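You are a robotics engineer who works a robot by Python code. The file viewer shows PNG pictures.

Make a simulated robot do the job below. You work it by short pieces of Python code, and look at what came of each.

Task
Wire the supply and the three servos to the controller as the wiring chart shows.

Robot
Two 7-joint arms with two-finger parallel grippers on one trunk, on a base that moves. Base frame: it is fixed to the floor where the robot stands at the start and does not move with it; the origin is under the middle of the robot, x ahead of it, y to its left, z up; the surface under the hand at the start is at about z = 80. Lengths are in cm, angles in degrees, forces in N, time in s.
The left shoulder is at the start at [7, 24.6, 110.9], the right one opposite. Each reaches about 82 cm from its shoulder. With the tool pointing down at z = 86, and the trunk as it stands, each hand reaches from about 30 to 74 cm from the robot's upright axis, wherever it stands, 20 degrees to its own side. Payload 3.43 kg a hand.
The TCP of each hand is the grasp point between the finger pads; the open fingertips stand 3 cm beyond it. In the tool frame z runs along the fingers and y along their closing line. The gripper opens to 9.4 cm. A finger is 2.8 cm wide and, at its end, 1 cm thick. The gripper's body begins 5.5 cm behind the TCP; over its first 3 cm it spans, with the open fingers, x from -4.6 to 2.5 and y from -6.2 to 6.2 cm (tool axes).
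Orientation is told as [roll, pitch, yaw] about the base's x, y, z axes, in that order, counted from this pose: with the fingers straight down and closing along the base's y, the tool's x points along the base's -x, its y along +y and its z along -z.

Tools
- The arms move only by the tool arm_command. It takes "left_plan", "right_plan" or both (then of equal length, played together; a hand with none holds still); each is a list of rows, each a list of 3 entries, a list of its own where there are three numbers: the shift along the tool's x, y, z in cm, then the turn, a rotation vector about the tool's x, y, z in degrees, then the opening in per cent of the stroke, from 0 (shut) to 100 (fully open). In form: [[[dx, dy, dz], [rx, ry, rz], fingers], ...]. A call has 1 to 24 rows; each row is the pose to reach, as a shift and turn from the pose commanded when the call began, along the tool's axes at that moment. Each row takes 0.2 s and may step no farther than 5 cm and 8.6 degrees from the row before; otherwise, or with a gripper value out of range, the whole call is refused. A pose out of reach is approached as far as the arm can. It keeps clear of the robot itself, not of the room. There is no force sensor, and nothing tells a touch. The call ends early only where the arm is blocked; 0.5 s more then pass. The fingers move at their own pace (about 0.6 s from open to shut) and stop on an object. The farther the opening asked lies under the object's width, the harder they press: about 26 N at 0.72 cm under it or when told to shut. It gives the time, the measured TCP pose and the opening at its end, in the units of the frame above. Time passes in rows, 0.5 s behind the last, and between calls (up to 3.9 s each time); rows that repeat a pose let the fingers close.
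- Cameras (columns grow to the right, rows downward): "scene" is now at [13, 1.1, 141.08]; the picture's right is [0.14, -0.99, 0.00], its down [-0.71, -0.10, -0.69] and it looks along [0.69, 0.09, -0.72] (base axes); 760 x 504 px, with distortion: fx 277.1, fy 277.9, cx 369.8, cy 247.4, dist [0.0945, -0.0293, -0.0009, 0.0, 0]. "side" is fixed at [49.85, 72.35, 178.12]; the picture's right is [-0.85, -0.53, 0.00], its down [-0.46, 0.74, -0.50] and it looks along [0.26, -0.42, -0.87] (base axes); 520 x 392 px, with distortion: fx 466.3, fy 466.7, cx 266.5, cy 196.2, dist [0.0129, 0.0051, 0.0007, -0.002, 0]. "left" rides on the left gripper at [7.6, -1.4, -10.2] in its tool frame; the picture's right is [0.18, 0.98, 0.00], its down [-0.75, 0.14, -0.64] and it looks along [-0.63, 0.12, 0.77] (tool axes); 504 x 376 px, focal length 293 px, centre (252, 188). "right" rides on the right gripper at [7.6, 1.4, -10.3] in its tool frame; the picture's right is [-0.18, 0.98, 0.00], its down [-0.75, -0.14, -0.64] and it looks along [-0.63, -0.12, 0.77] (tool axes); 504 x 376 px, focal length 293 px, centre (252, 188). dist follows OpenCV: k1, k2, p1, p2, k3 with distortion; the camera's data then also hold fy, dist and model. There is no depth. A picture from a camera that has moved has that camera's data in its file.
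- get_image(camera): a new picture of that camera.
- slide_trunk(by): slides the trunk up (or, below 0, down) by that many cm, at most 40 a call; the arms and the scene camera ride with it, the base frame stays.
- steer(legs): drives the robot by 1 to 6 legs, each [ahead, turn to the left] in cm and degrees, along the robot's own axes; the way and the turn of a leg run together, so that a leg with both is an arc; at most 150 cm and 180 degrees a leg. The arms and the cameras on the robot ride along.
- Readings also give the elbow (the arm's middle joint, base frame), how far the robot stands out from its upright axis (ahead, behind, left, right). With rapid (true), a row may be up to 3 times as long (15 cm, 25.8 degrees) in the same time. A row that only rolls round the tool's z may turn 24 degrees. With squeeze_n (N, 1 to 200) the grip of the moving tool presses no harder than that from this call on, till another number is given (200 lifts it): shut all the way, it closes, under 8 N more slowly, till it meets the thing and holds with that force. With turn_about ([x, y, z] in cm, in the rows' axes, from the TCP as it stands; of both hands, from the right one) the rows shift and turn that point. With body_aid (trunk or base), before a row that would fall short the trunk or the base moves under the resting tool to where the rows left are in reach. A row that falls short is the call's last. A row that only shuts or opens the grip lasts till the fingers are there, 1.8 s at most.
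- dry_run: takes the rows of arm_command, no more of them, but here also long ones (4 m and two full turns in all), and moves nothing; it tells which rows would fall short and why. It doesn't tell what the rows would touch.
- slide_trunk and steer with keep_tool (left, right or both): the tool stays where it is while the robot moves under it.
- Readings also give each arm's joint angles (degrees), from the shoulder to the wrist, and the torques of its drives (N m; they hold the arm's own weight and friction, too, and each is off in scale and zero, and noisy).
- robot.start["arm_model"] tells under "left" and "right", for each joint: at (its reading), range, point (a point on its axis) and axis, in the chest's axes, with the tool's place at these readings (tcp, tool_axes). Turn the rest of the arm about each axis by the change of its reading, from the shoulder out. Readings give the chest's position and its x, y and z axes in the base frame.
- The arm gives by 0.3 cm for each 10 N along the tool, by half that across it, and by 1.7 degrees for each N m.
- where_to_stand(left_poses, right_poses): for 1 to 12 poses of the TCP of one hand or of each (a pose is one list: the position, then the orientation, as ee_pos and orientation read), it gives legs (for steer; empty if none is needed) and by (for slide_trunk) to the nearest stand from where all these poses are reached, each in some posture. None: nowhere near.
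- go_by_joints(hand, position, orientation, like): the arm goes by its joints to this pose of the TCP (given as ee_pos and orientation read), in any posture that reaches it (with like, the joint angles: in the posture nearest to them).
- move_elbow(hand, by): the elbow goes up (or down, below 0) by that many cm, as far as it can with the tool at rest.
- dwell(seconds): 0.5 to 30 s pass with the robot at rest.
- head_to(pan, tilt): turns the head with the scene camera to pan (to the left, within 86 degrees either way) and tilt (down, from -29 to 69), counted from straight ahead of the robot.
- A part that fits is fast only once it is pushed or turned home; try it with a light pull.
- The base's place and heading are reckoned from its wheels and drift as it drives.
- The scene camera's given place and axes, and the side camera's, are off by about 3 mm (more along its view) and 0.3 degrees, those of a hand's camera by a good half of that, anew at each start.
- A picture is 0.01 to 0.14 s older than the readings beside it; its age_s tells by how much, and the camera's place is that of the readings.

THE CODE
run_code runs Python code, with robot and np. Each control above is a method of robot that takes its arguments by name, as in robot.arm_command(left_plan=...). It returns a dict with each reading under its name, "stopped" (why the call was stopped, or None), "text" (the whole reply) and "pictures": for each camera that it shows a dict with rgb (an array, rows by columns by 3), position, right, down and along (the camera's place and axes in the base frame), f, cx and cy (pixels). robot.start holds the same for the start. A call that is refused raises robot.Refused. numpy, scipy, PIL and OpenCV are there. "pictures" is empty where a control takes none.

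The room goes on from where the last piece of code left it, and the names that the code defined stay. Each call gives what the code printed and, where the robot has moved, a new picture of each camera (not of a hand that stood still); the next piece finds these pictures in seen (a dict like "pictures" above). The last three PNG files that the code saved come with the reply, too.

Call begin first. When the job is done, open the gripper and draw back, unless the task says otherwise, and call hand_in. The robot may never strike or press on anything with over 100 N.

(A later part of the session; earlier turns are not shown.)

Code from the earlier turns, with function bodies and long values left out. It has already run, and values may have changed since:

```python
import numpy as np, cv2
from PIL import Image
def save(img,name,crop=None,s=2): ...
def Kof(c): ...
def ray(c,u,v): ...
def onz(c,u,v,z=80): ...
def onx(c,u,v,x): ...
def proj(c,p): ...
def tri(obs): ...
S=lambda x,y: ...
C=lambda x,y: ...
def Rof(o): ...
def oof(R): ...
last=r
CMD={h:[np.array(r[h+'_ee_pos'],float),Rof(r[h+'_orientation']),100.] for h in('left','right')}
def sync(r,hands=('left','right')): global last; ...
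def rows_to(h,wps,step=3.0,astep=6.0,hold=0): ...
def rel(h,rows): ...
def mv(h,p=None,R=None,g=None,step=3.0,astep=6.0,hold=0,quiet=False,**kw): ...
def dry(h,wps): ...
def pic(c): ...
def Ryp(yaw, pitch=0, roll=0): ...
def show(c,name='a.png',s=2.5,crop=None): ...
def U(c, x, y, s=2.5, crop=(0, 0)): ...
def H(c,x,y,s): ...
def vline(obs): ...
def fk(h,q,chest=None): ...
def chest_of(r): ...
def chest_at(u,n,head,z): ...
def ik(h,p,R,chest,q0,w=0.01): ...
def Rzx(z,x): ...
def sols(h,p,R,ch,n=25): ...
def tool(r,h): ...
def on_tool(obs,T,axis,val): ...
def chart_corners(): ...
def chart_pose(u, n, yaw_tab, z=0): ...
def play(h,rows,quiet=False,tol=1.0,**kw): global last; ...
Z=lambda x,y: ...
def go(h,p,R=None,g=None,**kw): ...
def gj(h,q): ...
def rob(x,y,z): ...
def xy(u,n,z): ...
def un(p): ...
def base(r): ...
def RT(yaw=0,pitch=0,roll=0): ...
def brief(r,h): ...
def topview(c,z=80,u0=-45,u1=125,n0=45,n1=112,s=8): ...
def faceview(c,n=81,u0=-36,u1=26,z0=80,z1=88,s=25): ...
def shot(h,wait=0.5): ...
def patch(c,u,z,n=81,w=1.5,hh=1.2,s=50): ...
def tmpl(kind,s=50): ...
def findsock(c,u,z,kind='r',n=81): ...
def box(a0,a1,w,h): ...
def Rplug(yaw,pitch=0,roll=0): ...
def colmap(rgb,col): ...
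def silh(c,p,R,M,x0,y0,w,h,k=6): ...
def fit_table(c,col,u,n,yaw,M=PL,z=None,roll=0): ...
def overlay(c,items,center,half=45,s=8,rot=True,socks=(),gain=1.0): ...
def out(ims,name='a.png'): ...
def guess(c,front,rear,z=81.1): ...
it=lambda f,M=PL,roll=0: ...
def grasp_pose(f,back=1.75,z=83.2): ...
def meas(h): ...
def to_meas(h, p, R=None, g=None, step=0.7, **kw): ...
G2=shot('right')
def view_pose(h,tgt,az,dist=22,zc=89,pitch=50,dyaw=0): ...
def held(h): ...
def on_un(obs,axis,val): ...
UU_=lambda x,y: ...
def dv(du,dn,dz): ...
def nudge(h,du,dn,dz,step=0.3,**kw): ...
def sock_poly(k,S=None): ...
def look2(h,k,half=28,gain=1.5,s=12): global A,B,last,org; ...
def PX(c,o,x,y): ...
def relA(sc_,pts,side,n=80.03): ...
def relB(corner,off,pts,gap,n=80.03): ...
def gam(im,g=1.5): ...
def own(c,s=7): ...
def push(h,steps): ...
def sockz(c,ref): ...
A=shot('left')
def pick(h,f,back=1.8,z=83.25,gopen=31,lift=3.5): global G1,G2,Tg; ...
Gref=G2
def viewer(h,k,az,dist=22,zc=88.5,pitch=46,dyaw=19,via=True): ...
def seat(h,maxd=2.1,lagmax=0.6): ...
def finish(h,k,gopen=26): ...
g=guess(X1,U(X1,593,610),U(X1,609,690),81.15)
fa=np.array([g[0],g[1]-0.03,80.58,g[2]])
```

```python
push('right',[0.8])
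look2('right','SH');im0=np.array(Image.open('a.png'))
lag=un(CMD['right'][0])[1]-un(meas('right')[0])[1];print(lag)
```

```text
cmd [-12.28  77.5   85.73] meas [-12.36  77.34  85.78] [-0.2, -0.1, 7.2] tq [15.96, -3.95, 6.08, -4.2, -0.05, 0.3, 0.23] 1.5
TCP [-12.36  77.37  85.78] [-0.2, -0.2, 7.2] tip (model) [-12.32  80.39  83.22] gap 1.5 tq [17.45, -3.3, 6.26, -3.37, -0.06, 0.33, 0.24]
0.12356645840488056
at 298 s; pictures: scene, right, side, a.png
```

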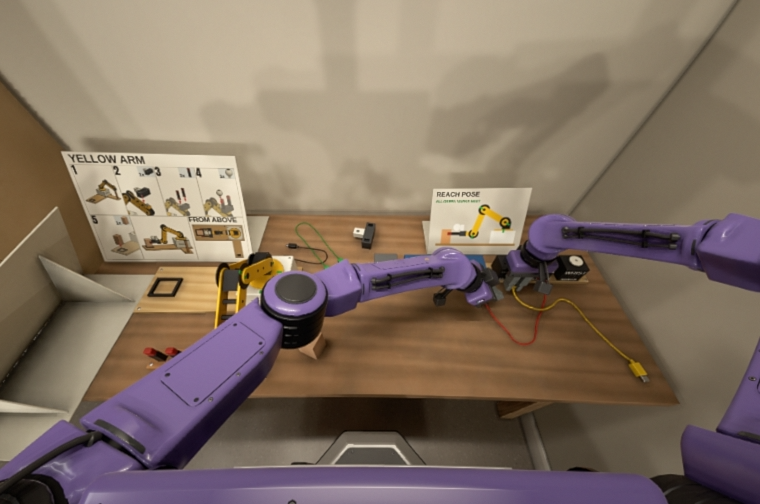

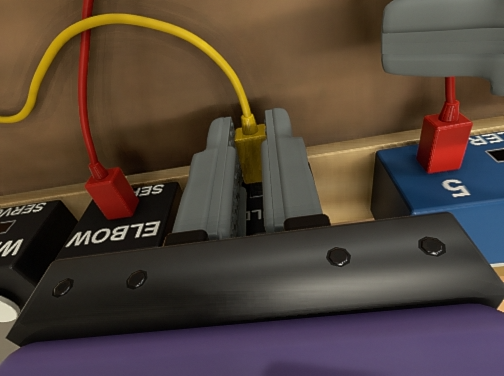

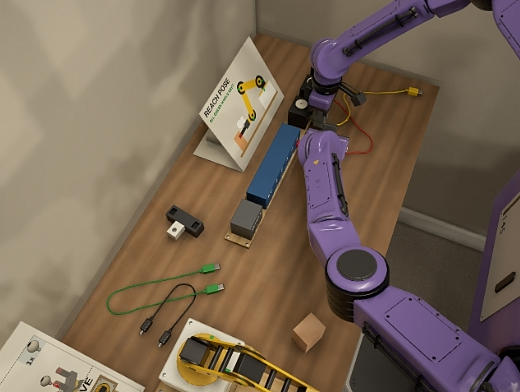

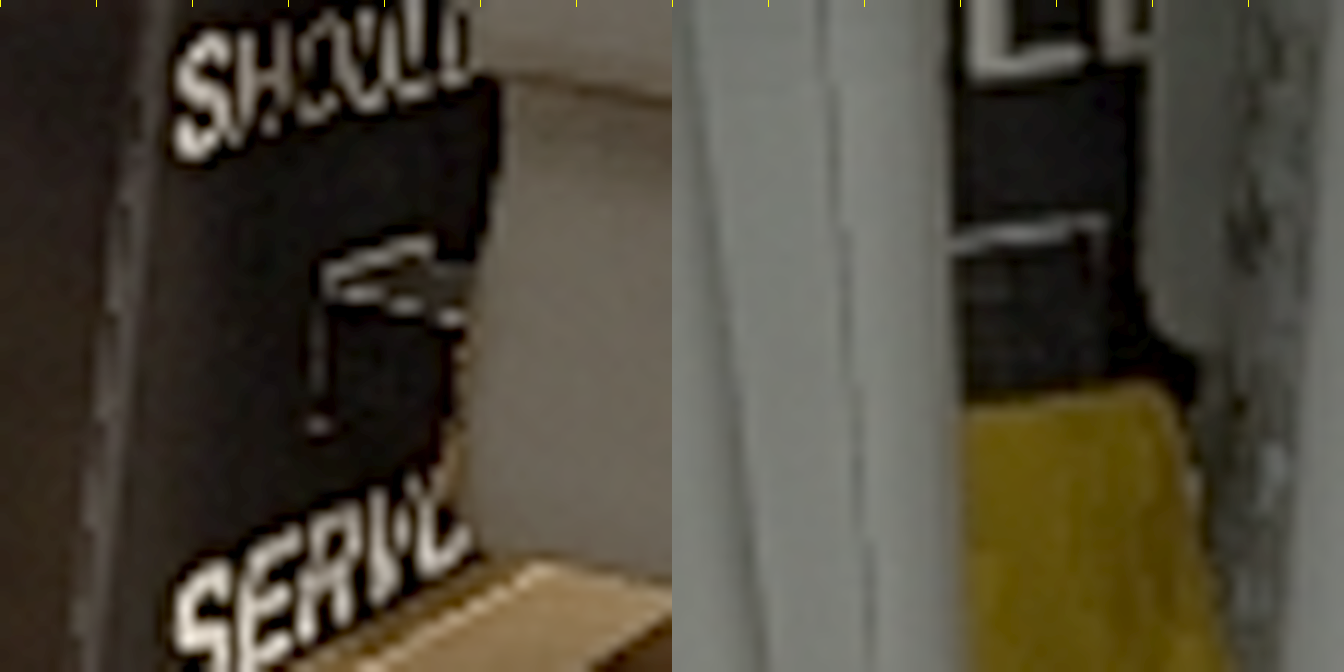

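```python
seat('right')
look2('right','SH')
```

```text
cmd [-12.28  77.8   85.73] meas [-12.42  77.67  85.59] [0.0, 0.0, 7.0] tq [18.0, -3.68, 6.22, -3.84, -0.14, 0.71, 0.36] 1.5
cmd [-12.28  78.1   85.73] meas [-12.44  77.74  85.72] [0.1, 0.2, 7.2] tq [18.66, -3.14, 6.45, -5.9, -0.42, 0.98, 0.28] 1.5
cmd [-12.28  78.4   85.73] meas [-12.36  77.86  85.64] [0.0, 0.4, 7.2] tq [20.2, -2.51, 8.08, -7.56, -0.62, 1.53, 0.26] 1.5
cmd [-12.28  78.7   85.73] meas [-12.34  78.27  85.73] [0.0, 0.2, 7.3] tq [19.23, -3.48, 7.41, -6.26, -0.53, 1.5, 0.25] 1.5
cmd [-12.28  79.    85.73] meas [-12.32  78.35  85.74] [-0.1, 0.5, 7.3] tq [21.09, -4.25, 9.23, -6.92, -0.62, 2.02, 0.22] 1.5
TCP [-12.31  78.35  85.74] [-0.2, 0.5, 7.2] tip (model) [-12.27  81.34  83.15] gap 1.5 tq [20.9, -4.54, 8.81, -7.04, -0.61, 2.2, 0.16]
at 302 s; pictures: scene, right, side, a.png
```

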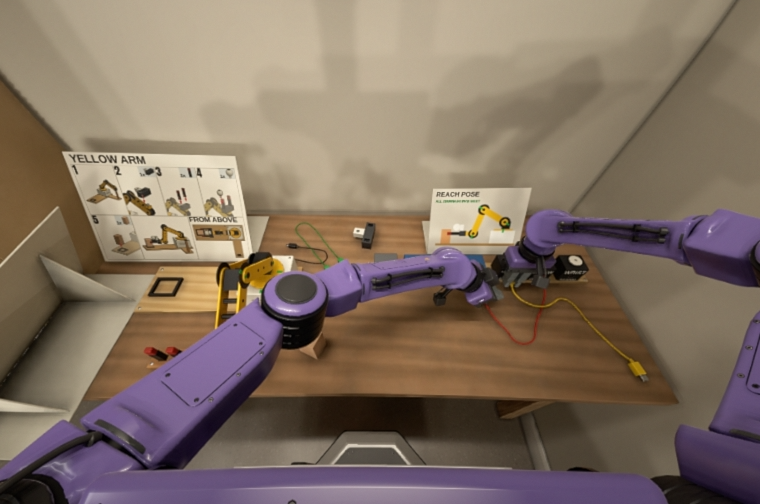

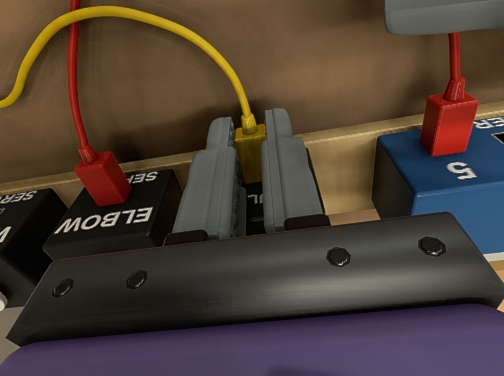

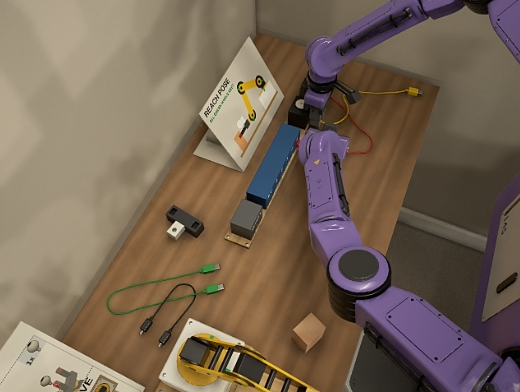

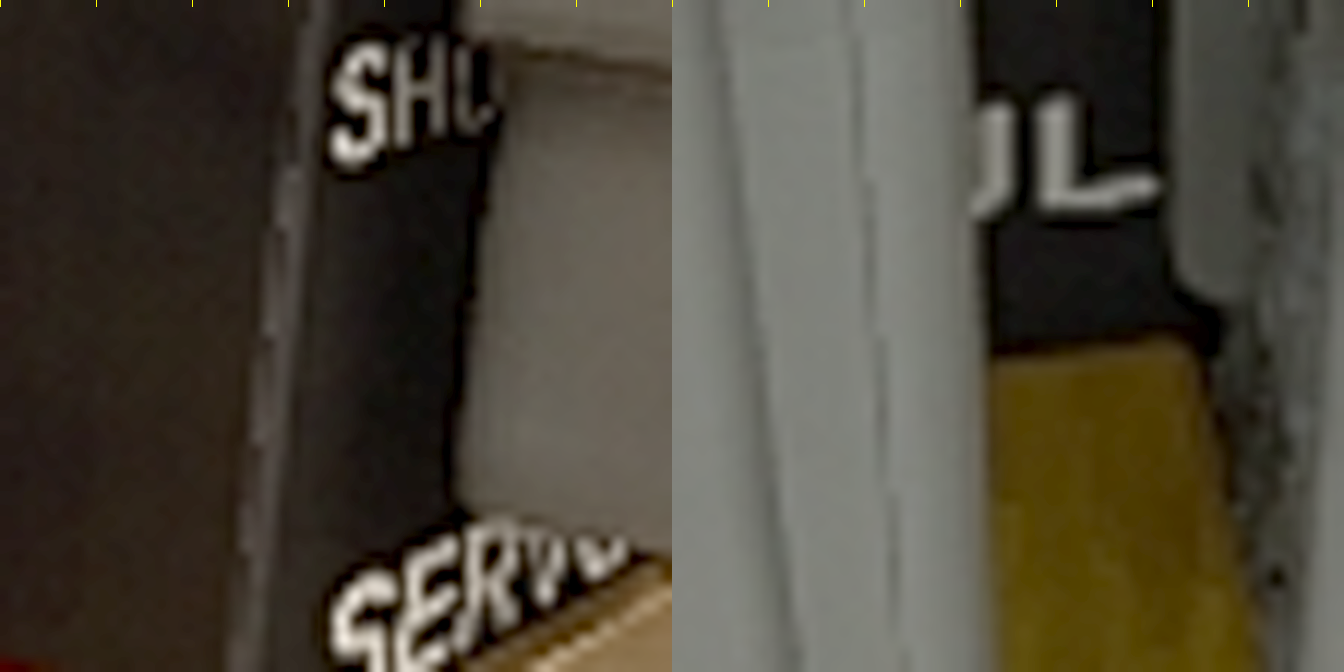

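```python
push('right',[0.2])
finish('right','SH')
sN=pic('scene');g=guess(sN,(sN,641,374),(sN,633,362),80.6);print(g)
r=go('left',CMD['left'][0]+dv(4,-2,9))
r=go('left',xy(20,72,106),RT(-45,25))
r=go('right',xy(-14,69,95),RT(85,0),36,astep=8)
r=go('right',xy(-20,63,94),RT(172,0),36,astep=8)
r=go('right',xy(-32,60,90),RT(182,0),36);print(r['stands out'])
X1=shot('right');show(X1,'b.png')
```

```text
cmd [-12.28  79.2   85.73] meas [-12.31  78.37  85.75] [-0.1, 0.7, 7.3] tq [23.28, -5.24, 10.06, -7.75, -0.8, 2.68, 0.2] 1.5
cmd [-12.28  78.05  85.73] meas [-12.31  78.3   85.7 ] [0.0, -0.3, 7.2] tq [15.52, -1.54, 3.64, -2.47, 0.23, -0.68, 0.16] 1.5
cmd [-12.28  78.95  85.73] meas [-12.31  78.34  85.74] [-0.1, 0.3, 7.3] tq [20.54, -3.6, 7.28, -6.72, -0.62, 1.64, 0.34] 1.5
cmd [-12.28  78.3   85.73] meas [-12.3   78.32  85.72] [0.1, 0.0, 7.2] tq [17.54, -2.22, 5.41, -2.16, 0.29, 0.04, 0.27] 1.5
right t 311.3 unz [-12.3   77.16  91.65] ori [0.0, -0.2, 7.1] gap 2.49 elbow [-21.  50. 129.] q [123.  51.  26.  92. -49. -64.  40.] None
(np.float64(-35.1379463408594), np.float64(56.67230211492452), np.float64(-174.50669327417583))
left t 313.1 unz [-0.37 70.61 96.08] ori [0.2, -46.1, -77.6] gap 0.0 elbow [ 44.  61. 119.] q [ 89.  -6.  72.  74. -70. -31.  -3.] None
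left t 315.4 unz [ 19.77  72.12 106.  ] ori [0.0, -25.1, -37.6] gap 0.0 elbow [ 54.  56. 137.] q [128.  13.  58. 107. -62. -48.  54.] None
right t 318.0 unz [-14.05  69.07  95.02] ori [0.0, -0.1, 92.5] gap 3.38 elbow [-27.  40. 125.] q [138.  77.  26. 112. -62. -84. -32.] None
right t 320.7 unz [-20.07  62.84  93.96] ori [0.0, 0.2, 179.5] gap 3.38 elbow [-27.  30. 114.] q [ 140.  107.   34.  117.  -70. -108. -120.] None
right t 322.3 unz [-32.18  59.94  90.07] ori [-0.2, 0.1, -170.6] gap 3.38 elbow [-26.  27. 110.] q [ 140.  117.   38.  101.  -76. -109. -153.] None
[50.0, 27.2, 34.9, 63.7]
at 323 s; pictures: scene, right, left, side, a.png, b.png
```

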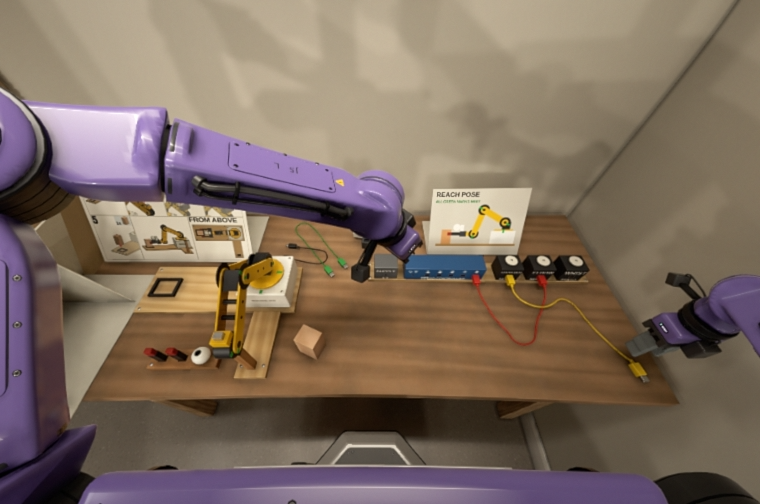

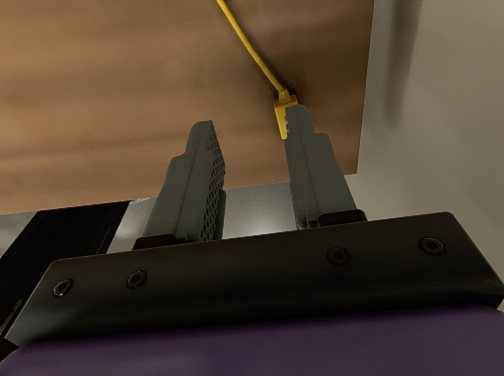

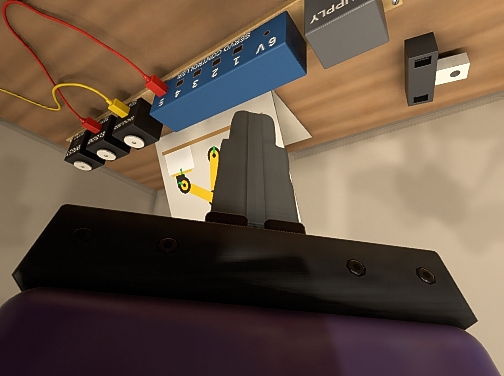

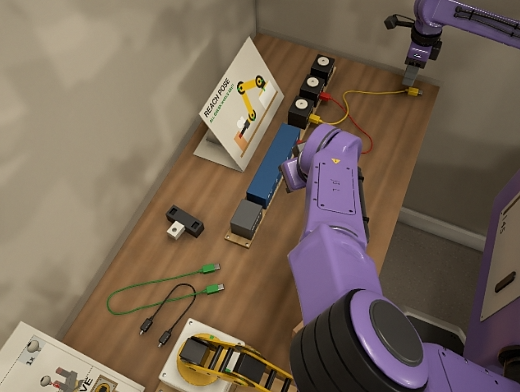

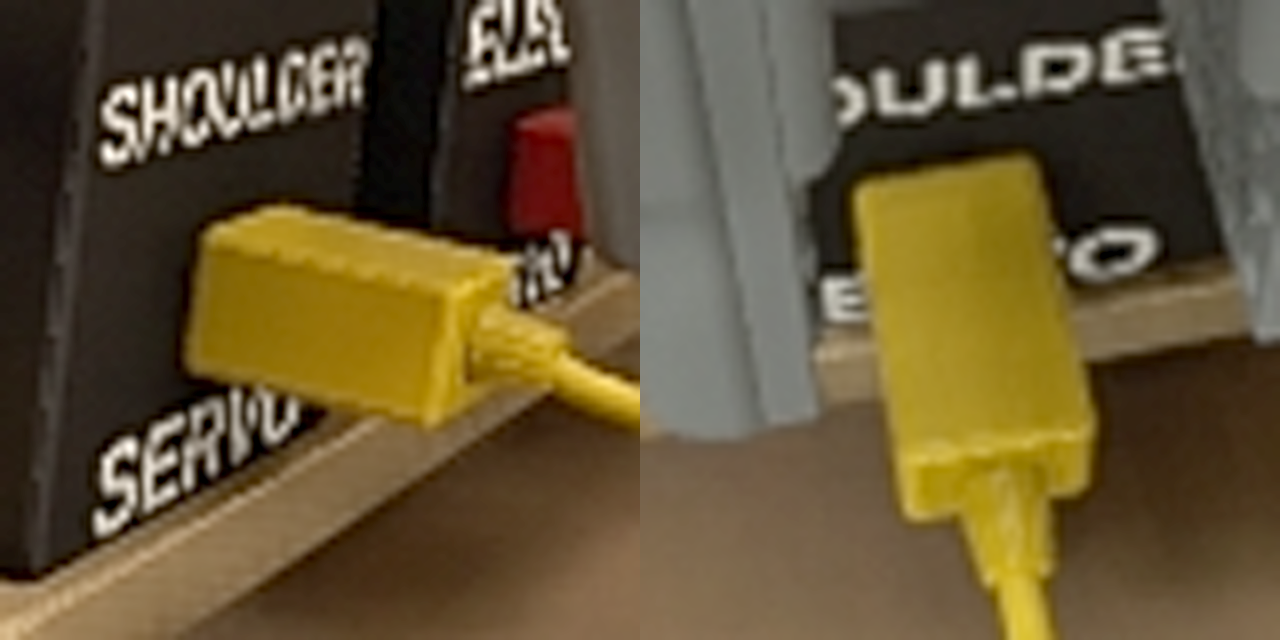

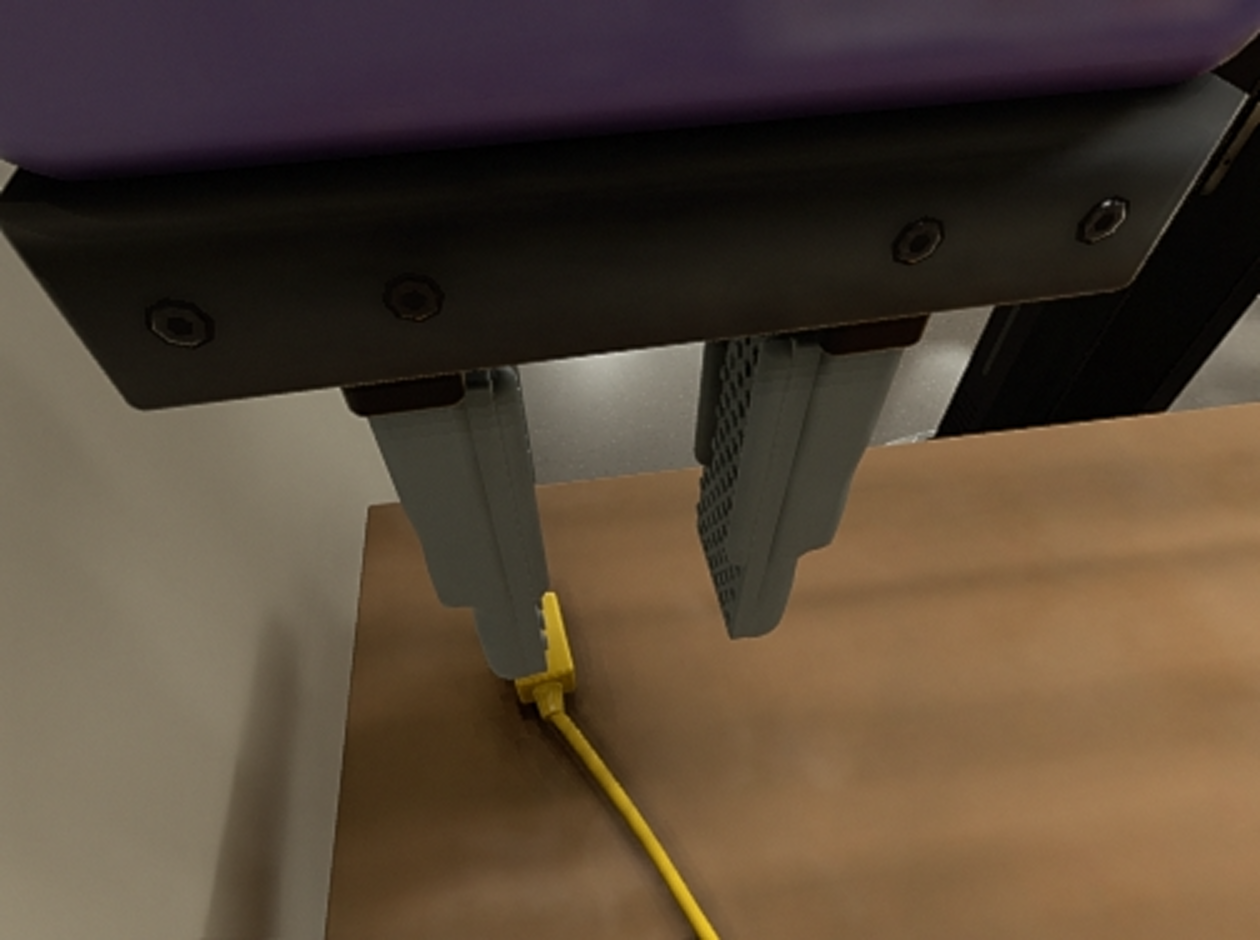

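```python
r=go('right',xy(-34.2,59.6,89.5),RT(184,0),36,step=1);print(r['stands out'])
X1=shot('right');show(X1,'b.png',5,(160,190,320,340))
```

```text
right t 323.9 unz [-34.15  59.53  89.46] ori [-0.1, 0.0, -168.6] gap 3.38 elbow [-26.  27. 110.] q [ 143.  118.   38.   97.  -77. -109. -160.] None
[50.0, 27.2, 34.9, 65.7]
at 324 s; pictures: scene, right, side, b.png
```

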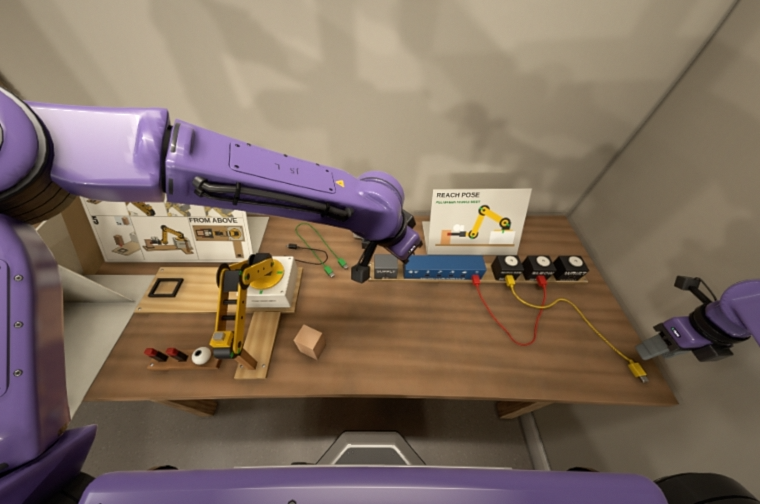

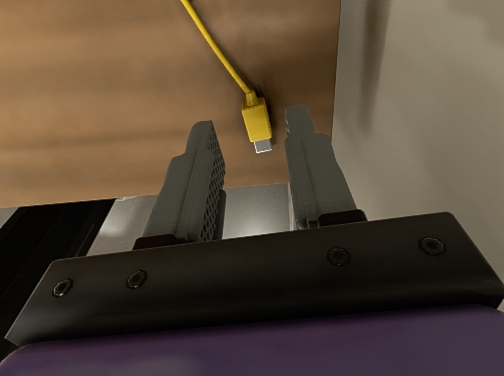

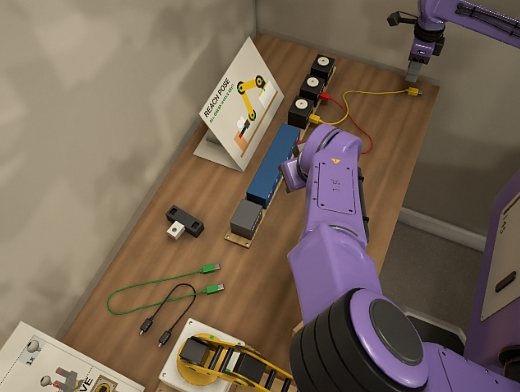

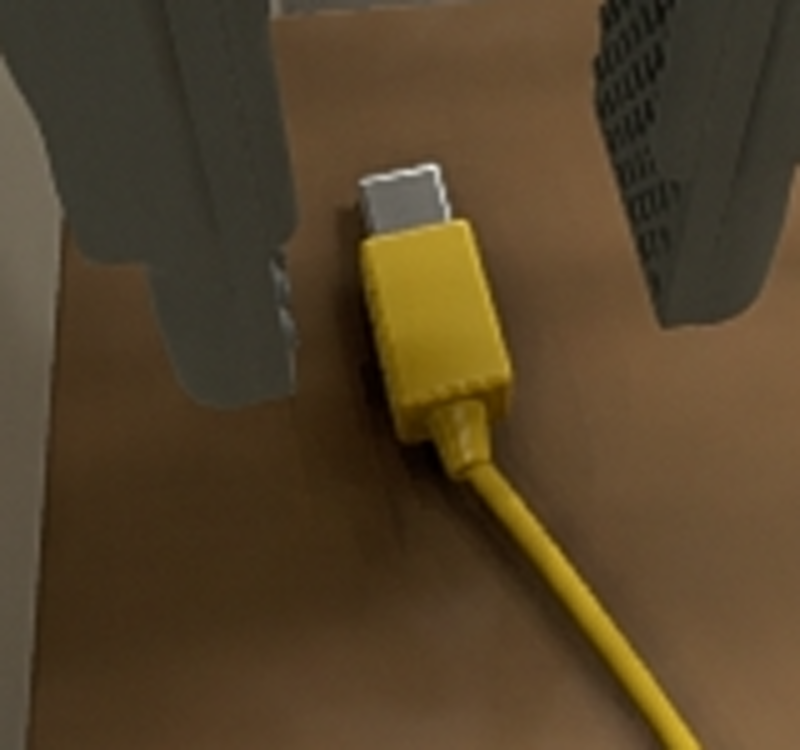

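```python
cr=(160,190)
g=guess(X1,U(X1,416,230,5,cr),U(X1,455,391,5,cr),81.15);print(g)
fa=np.array([g[0],g[1],80.58,g[2]%360])
pick('right',fa)
out([own(Gref),own(G2)])
r=go('left',xy(32,74,110),RT(-30,15))
r=go('right',xy(-22,58,89),RT(130,0),step=1.5)
r=go('right',xy(-5,58,89),RT(100,0),step=1.5)
r=go('right',xy(9,63,88),RT(70,0),step=1.5)
r=go('right',xy(5,70,87),RT(20,0),step=1.5)
r=go('right',xy(3.3,74.5,86),RT(0,0),step=1.5)
```

```text
(np.float64(-34.48616765165662), np.float64(56.32106531552296), np.float64(-173.6712726553691))
right t 325.5 unz [-34.35  58.06  85.7 ] ori [-0.1, 0.0, -166.4] gap 2.91 elbow [-24.  26. 108.] q [ 142.  122.   35.   96.  -83. -104. -166.] None
right t 326.6 unz [-34.25  58.13  84.04] ori [-0.1, -0.1, -166.1] gap 2.91 elbow [-24.  26. 108.] q [ 145.  123.   32.   94.  -85. -102. -168.] None
right t 327.3 unz [-34.41  58.05  83.27] ori [-0.1, -0.1, -166.1] gap 2.91 elbow [-24.  26. 108.] q [ 145.  123.   30.   93.  -86. -100. -169.] None
right t 328.4 unz [-34.27  58.02  83.13] ori [-0.1, -0.1, -166.1] gap 1.48 elbow [-24.  26. 108.] q [ 145.  123.   30.   93.  -86. -100. -169.] None
right t 329.7 unz [-34.38  57.93  86.77] ori [-0.1, -0.1, -166.1] gap 1.48 elbow [-25.  26. 108.] q [ 142.  121.   37.   96.  -81. -106. -165.] None
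plug in tool [-1.71  0.03  2.55]
left t 331.8 unz [ 31.9   73.93 109.86] ori [0.3, -15.0, -22.5] gap 0.0 elbow [ 61.  52. 139.] q [136.  26.  52. 109. -45. -65.  54.] None
right t 334.3 unz [-22.19  58.09  89.09] ori [0.0, -0.6, 137.3] gap 1.48 elbow [-25.  25. 111.] q [ 131.  119.   38.  120.  -79. -106.  -86.] None
right t 337.2 unz [-4.88 57.97 89.  ] ori [0.1, -0.1, 107.4] gap 1.49 elbow [-27.  37. 122.] q [138.  84.  14. 136. -85. -80. -24.] None
right t 339.8 unz [ 9.03 63.12 88.08] ori [0.1, -0.2, 77.4] gap 1.49 elbow [-15.  55. 128.] q [114.  39.  38. 125. -78. -59.  25.] None
right t 342.2 unz [ 4.92 69.76 87.11] ori [-0.3, -0.1, 27.6] gap 1.49 elbow [-15.  55. 128.] q [115.  38.  35. 111. -69. -55.  56.] None
right t 343.6 unz [ 3.15 74.39 85.98] ori [-0.1, 0.0, 7.5] gap 1.49 elbow [-14.  56. 127.] q [111.  35.  35. 100. -62. -54.  65.] None
at 344 s; pictures: scene, right, left, side, a.png
```

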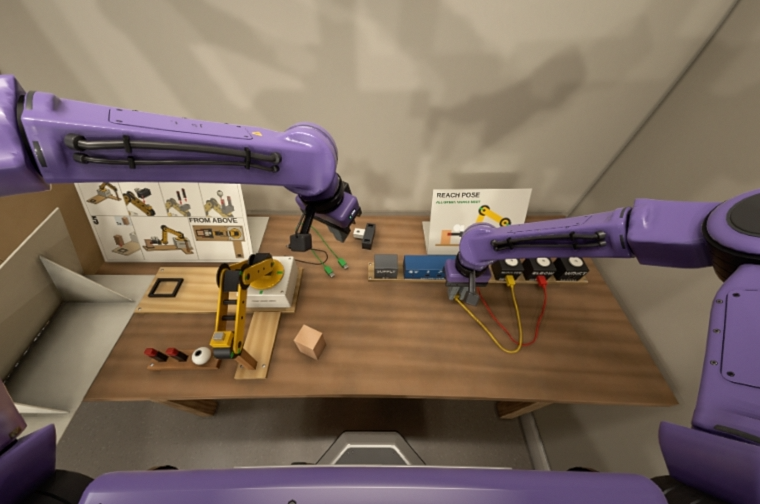

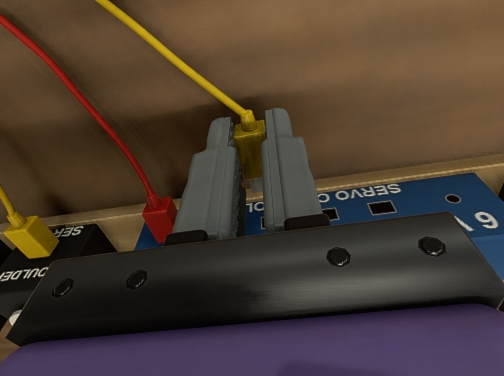

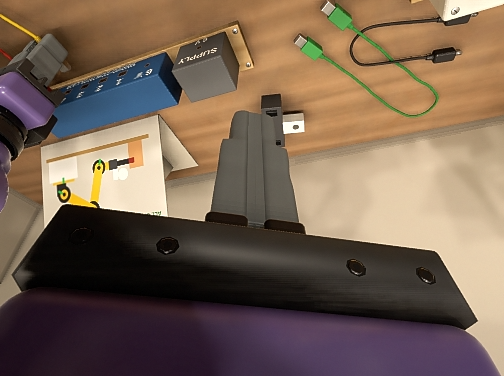

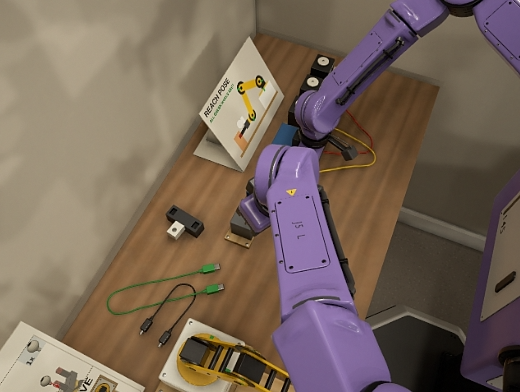

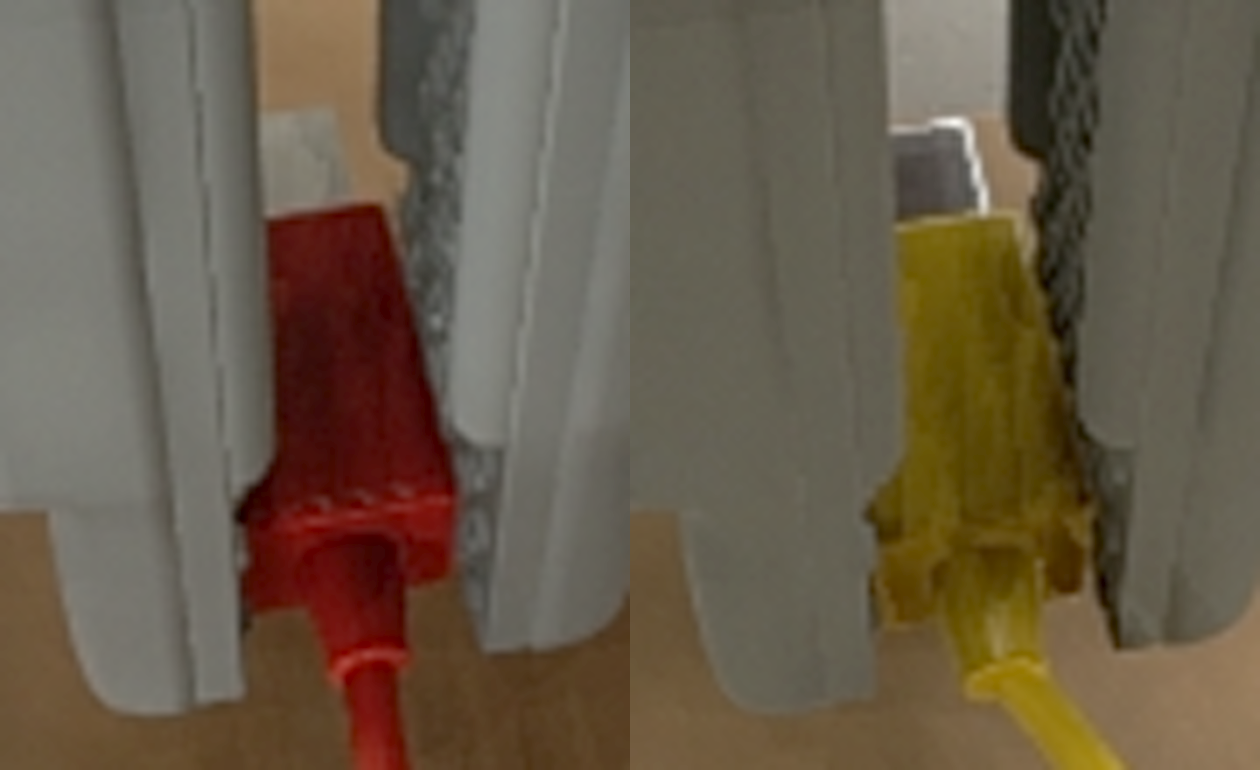

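```python
TOY=np.array([[54.5,79,90],[54.5,74,96],[54.5,69.3,101],[54,63,99],[53.3,57.3,96.5]])
def toyclear(h='left'):
    _,_,pts=fk(h,last[h+'_joint angles'],chest_of(last));P_=np.array([un(p) for p in pts])
    best=99
    for a,b,rad in((P_[1],P_[3],7.5),(P_[3],P_[5],6.5),(P_[5],un(meas(h)[0]),5)):
        for t in np.linspace(0,1,15):
            best=min(best,np.linalg.norm(TOY-(a+(b-a)*t),axis=1).min()-rad-3.5)
    return round(best,1)
r=robot.slide_trunk(by=4,keep_tool='both');sync(r);print(r['chest position'],r['stopped']);brief(r,'right')
p,R=view_pose('left',[3.4,79],-66,22,88.5,46,-19)
r=go('left',xy(22,72,102),RT(-55,30));print(toyclear())
r=go('left',p+dv(3,-1,7),R);print(toyclear())
if toyclear()>6:
    r=go('left',p,R,step=1.5);print(toyclear())
r=to_meas('right',xy(3.3,76.6,85.7),RT(0,0),step=0.3)
look2('right','3')
```

```text
[20.94, 27.53, 124.65] None
right t 344.7 unz [ 3.07 74.54 85.99] ori [-0.1, -0.2, 7.7] gap 1.49 elbow [-13.  57. 129.] q [105.  33.  35.  96. -65. -51.  65.] None
left t 346.2 unz [ 21.96  71.88 102.09] ori [-0.3, -30.4, -47.9] gap 0.0 elbow [ 57.  58. 136.] q [118.  18.  52. 112. -86. -34.  50.] None
18.8
left t 347.9 unz [13.85 71.45 94.02] ori [0.1, -46.1, -77.9] gap 0.0 elbow [ 56.  60. 122.] q [ 86.  17.  66.  92. -71. -23. -18.] None
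8.5
left t 349.6 unz [10.76 72.48 86.93] ori [0.0, -46.2, -77.9] gap 0.0 elbow [ 52.  60. 115.] q [ 73.   9.  69.  76. -69. -24. -28.] None
5.3
right t 351.7 unz [ 3.3  76.71 85.78] ori [0.0, 0.3, 7.3] gap 1.48 elbow [-13.  58. 128.] q [102.  31.  37.  89. -60. -52.  61.] None
TCP [ 3.32 76.71 85.76] [0.0, 0.4, 7.1] tip (model) [ 3.36 79.6  83.19] gap 1.48 tq [18.02, -0.49, 5.2, -2.39, -0.11, -0.02, 0.26]
at 352 s; pictures: scene, right, left, side, a.png
```

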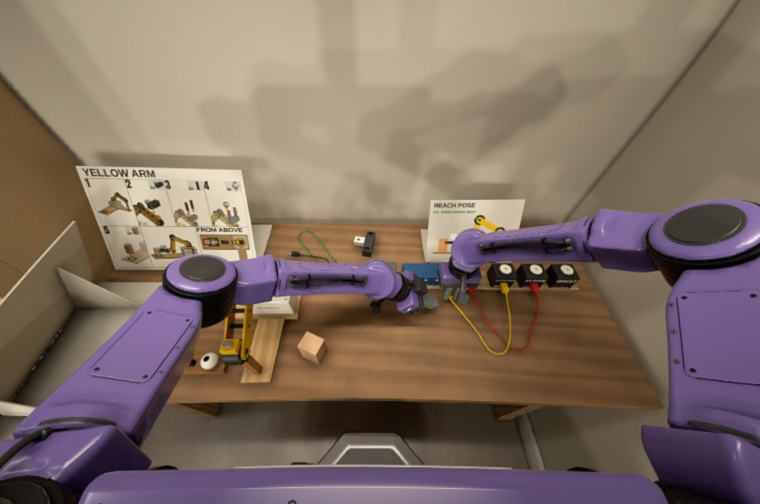

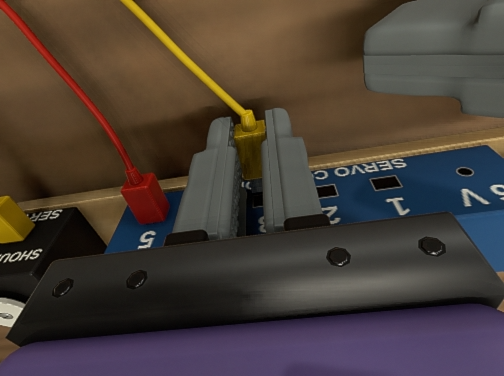

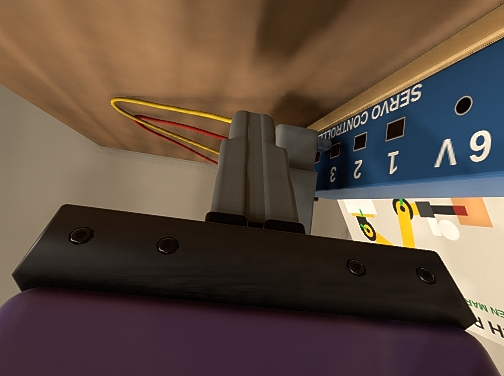

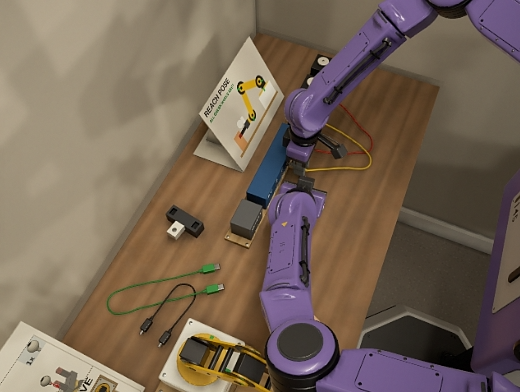

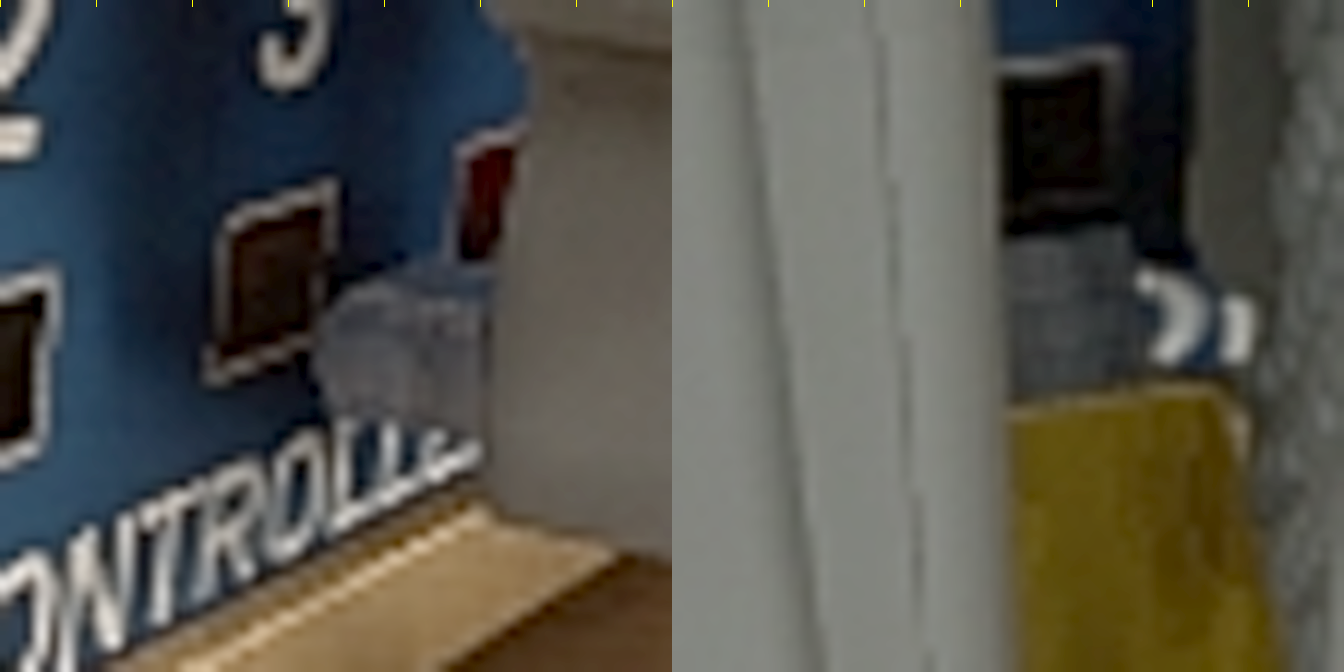

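```python
relA((273,283),[(320,302),(318,400),(480,322),(470,432)],0.59)
relB((1122,51),(-0.68,0.49),[((1131,222),0),((1218,383),1.2)],0.55)
save(gam(cv2.rotate(A['rgb'],cv2.ROTATE_180)),'b.png',(140,190,230,270),12)
```

```text
A (320, 302) [ 0.59 -0.61  0.09]
A (318, 400) [ 0.59 -0.67 -0.5 ]
A (480, 322) [ 0.59 -1.64  0.16]
A (470, 432) [ 0.59 -1.66 -0.51]
socket by B [ 3.31 80.03 83.61]
B (1131, 222) [-0.62 -0.55 -0.08]
B (1218, 383) [-0.77 -1.75  0.18]
at 352 s; pictures: b.png
```

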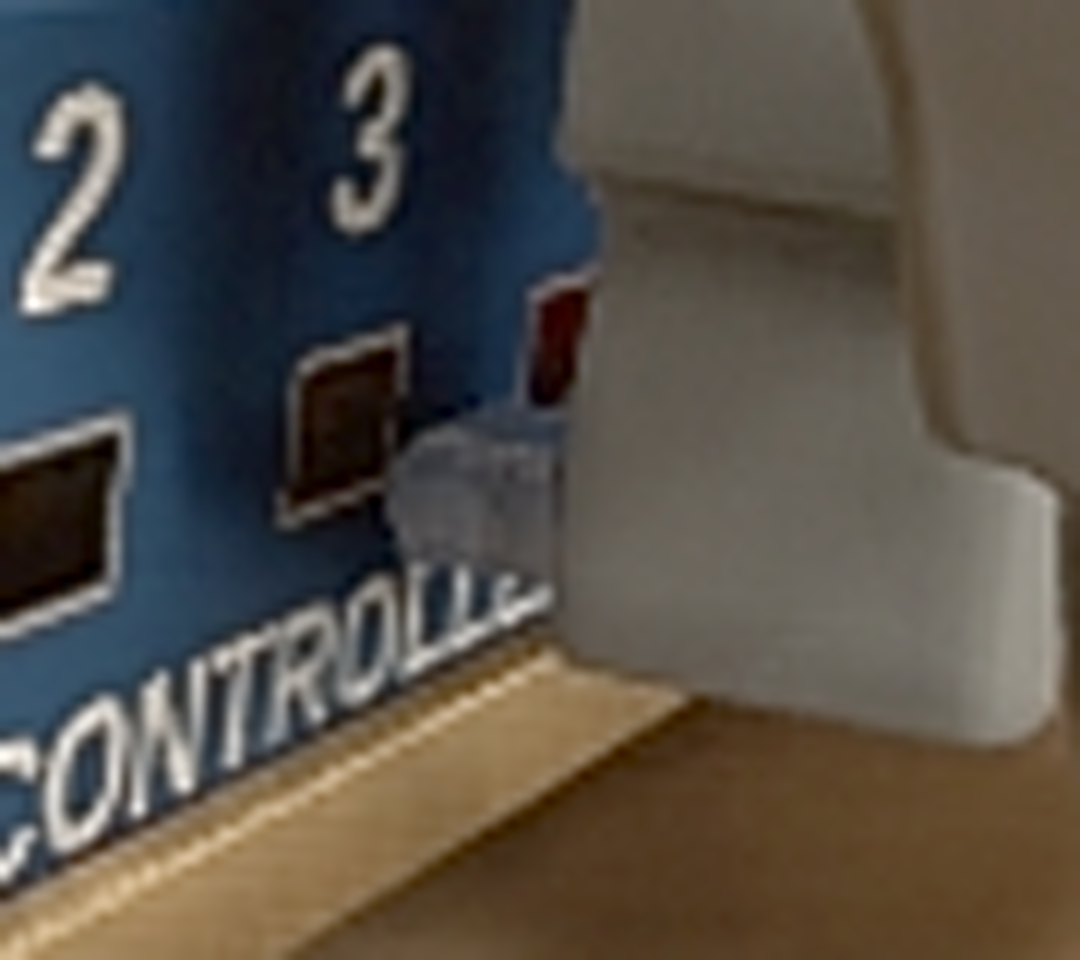

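```python
r=nudge('right',0.04,0.25,0.21,step=0.15)
look2('right','3')
```

```text
right t 353.1 unz [ 3.38 77.03 86.02] ori [0.0, 0.4, 7.1] gap 1.48 elbow [-12.  58. 128.] q [102.  31.  38.  89. -60. -53.  61.] None
TCP [ 3.4  77.03 86.03] [0.0, 0.4, 7.1] tip (model) [ 3.45 79.92 83.46] gap 1.48 tq [17.87, -0.33, 4.52, -2.84, -0.08, 0.09, 0.27]
at 354 s; pictures: scene, right, side, a.png
```

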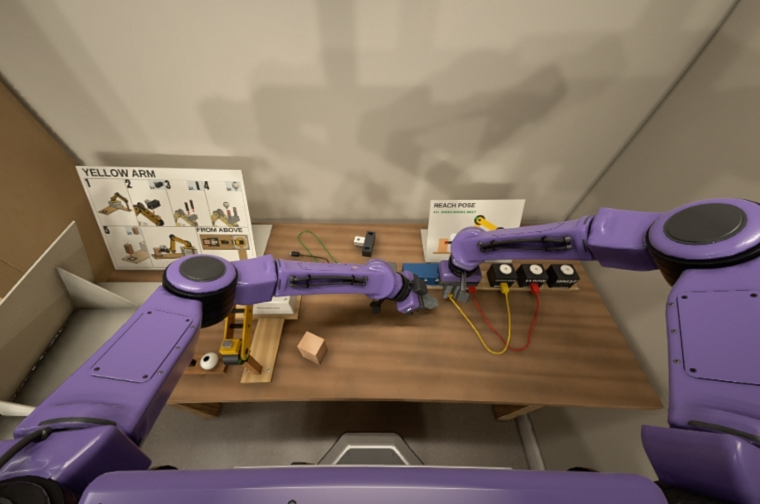

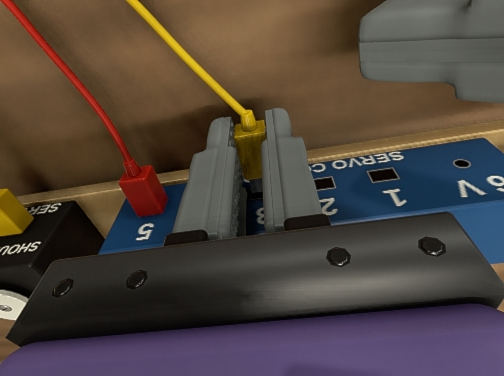

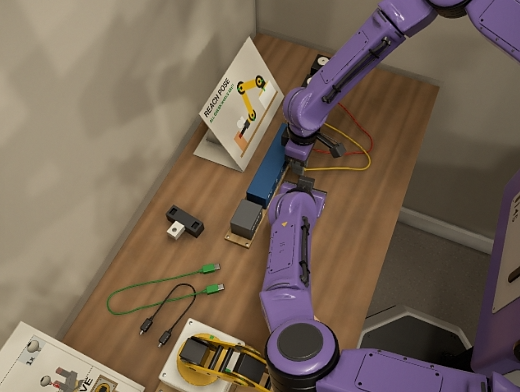

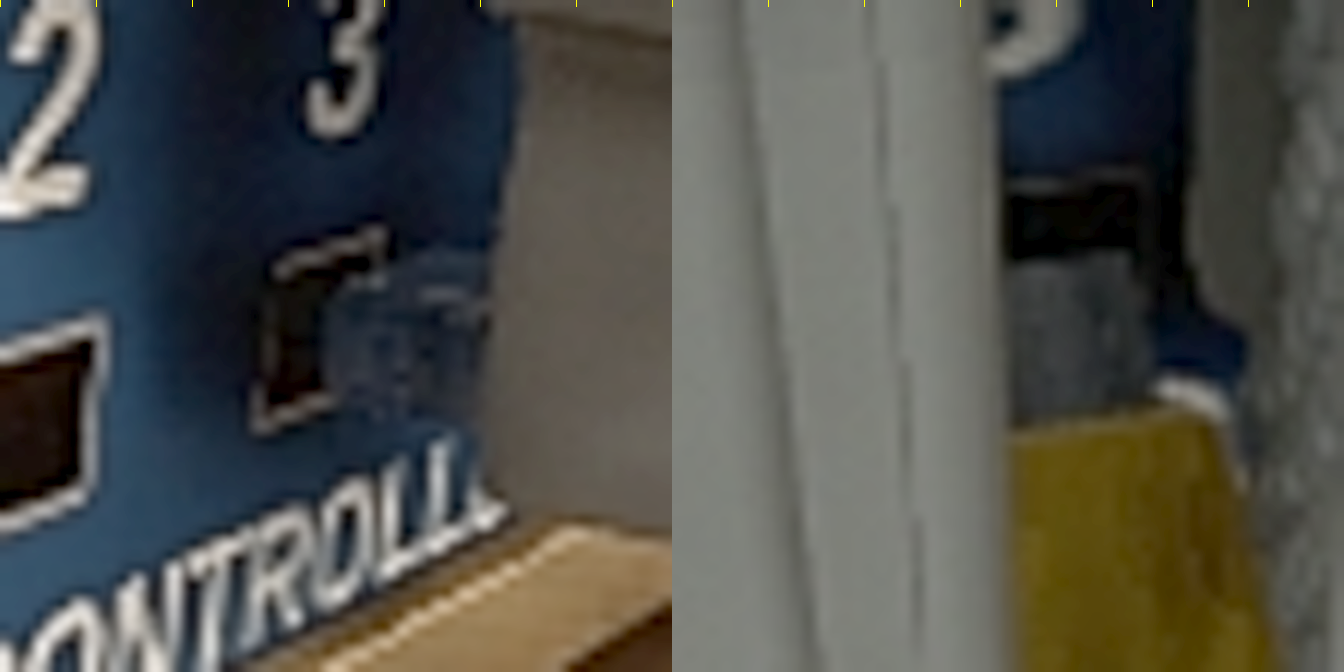

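```python
relA((321,330),[(332,297),(328,395),(480,308)],0.59)
relB((1148,174),(-0.68,0.49),[((1133,249),0),((1211,412),1.2)],0.35)
r=nudge('right',-0.03,0.2,-0.05,step=0.15)
push('right',[0.5])
look2('right','3')
```

```text
A (332, 297) [ 0.59 -0.34  0.37]
A (328, 395) [ 0.59 -0.39 -0.23]
A (480, 308) [ 0.59 -1.3   0.46]
socket by B [ 3.31 80.03 83.37]
B (1133, 249) [-0.54 -0.35  0.38]
B (1211, 412) [-0.66 -1.55  0.64]
right t 354.3 unz [ 3.34 76.92 85.81] ori [0.0, 0.4, 7.1] gap 1.48 elbow [-12.  59. 128.] q [102.  31.  38.  88. -60. -53.  60.] None
cmd [ 3.3  77.72 85.82] meas [ 3.38 77.68 85.94] [0.0, 0.3, 7.1] tq [19.44, 0.22, 5.11, -3.7, -0.41, 0.29, 0.24] 1.48
TCP [ 3.38 77.68 85.93] [-0.1, 0.3, 7.0] tip (model) [ 3.42 80.58 83.36] gap 1.48 tq [18.28, 0.03, 5.84, -2.86, -0.21, 0.21, 0.23]
at 356 s; pictures: scene, right, side, a.png
```

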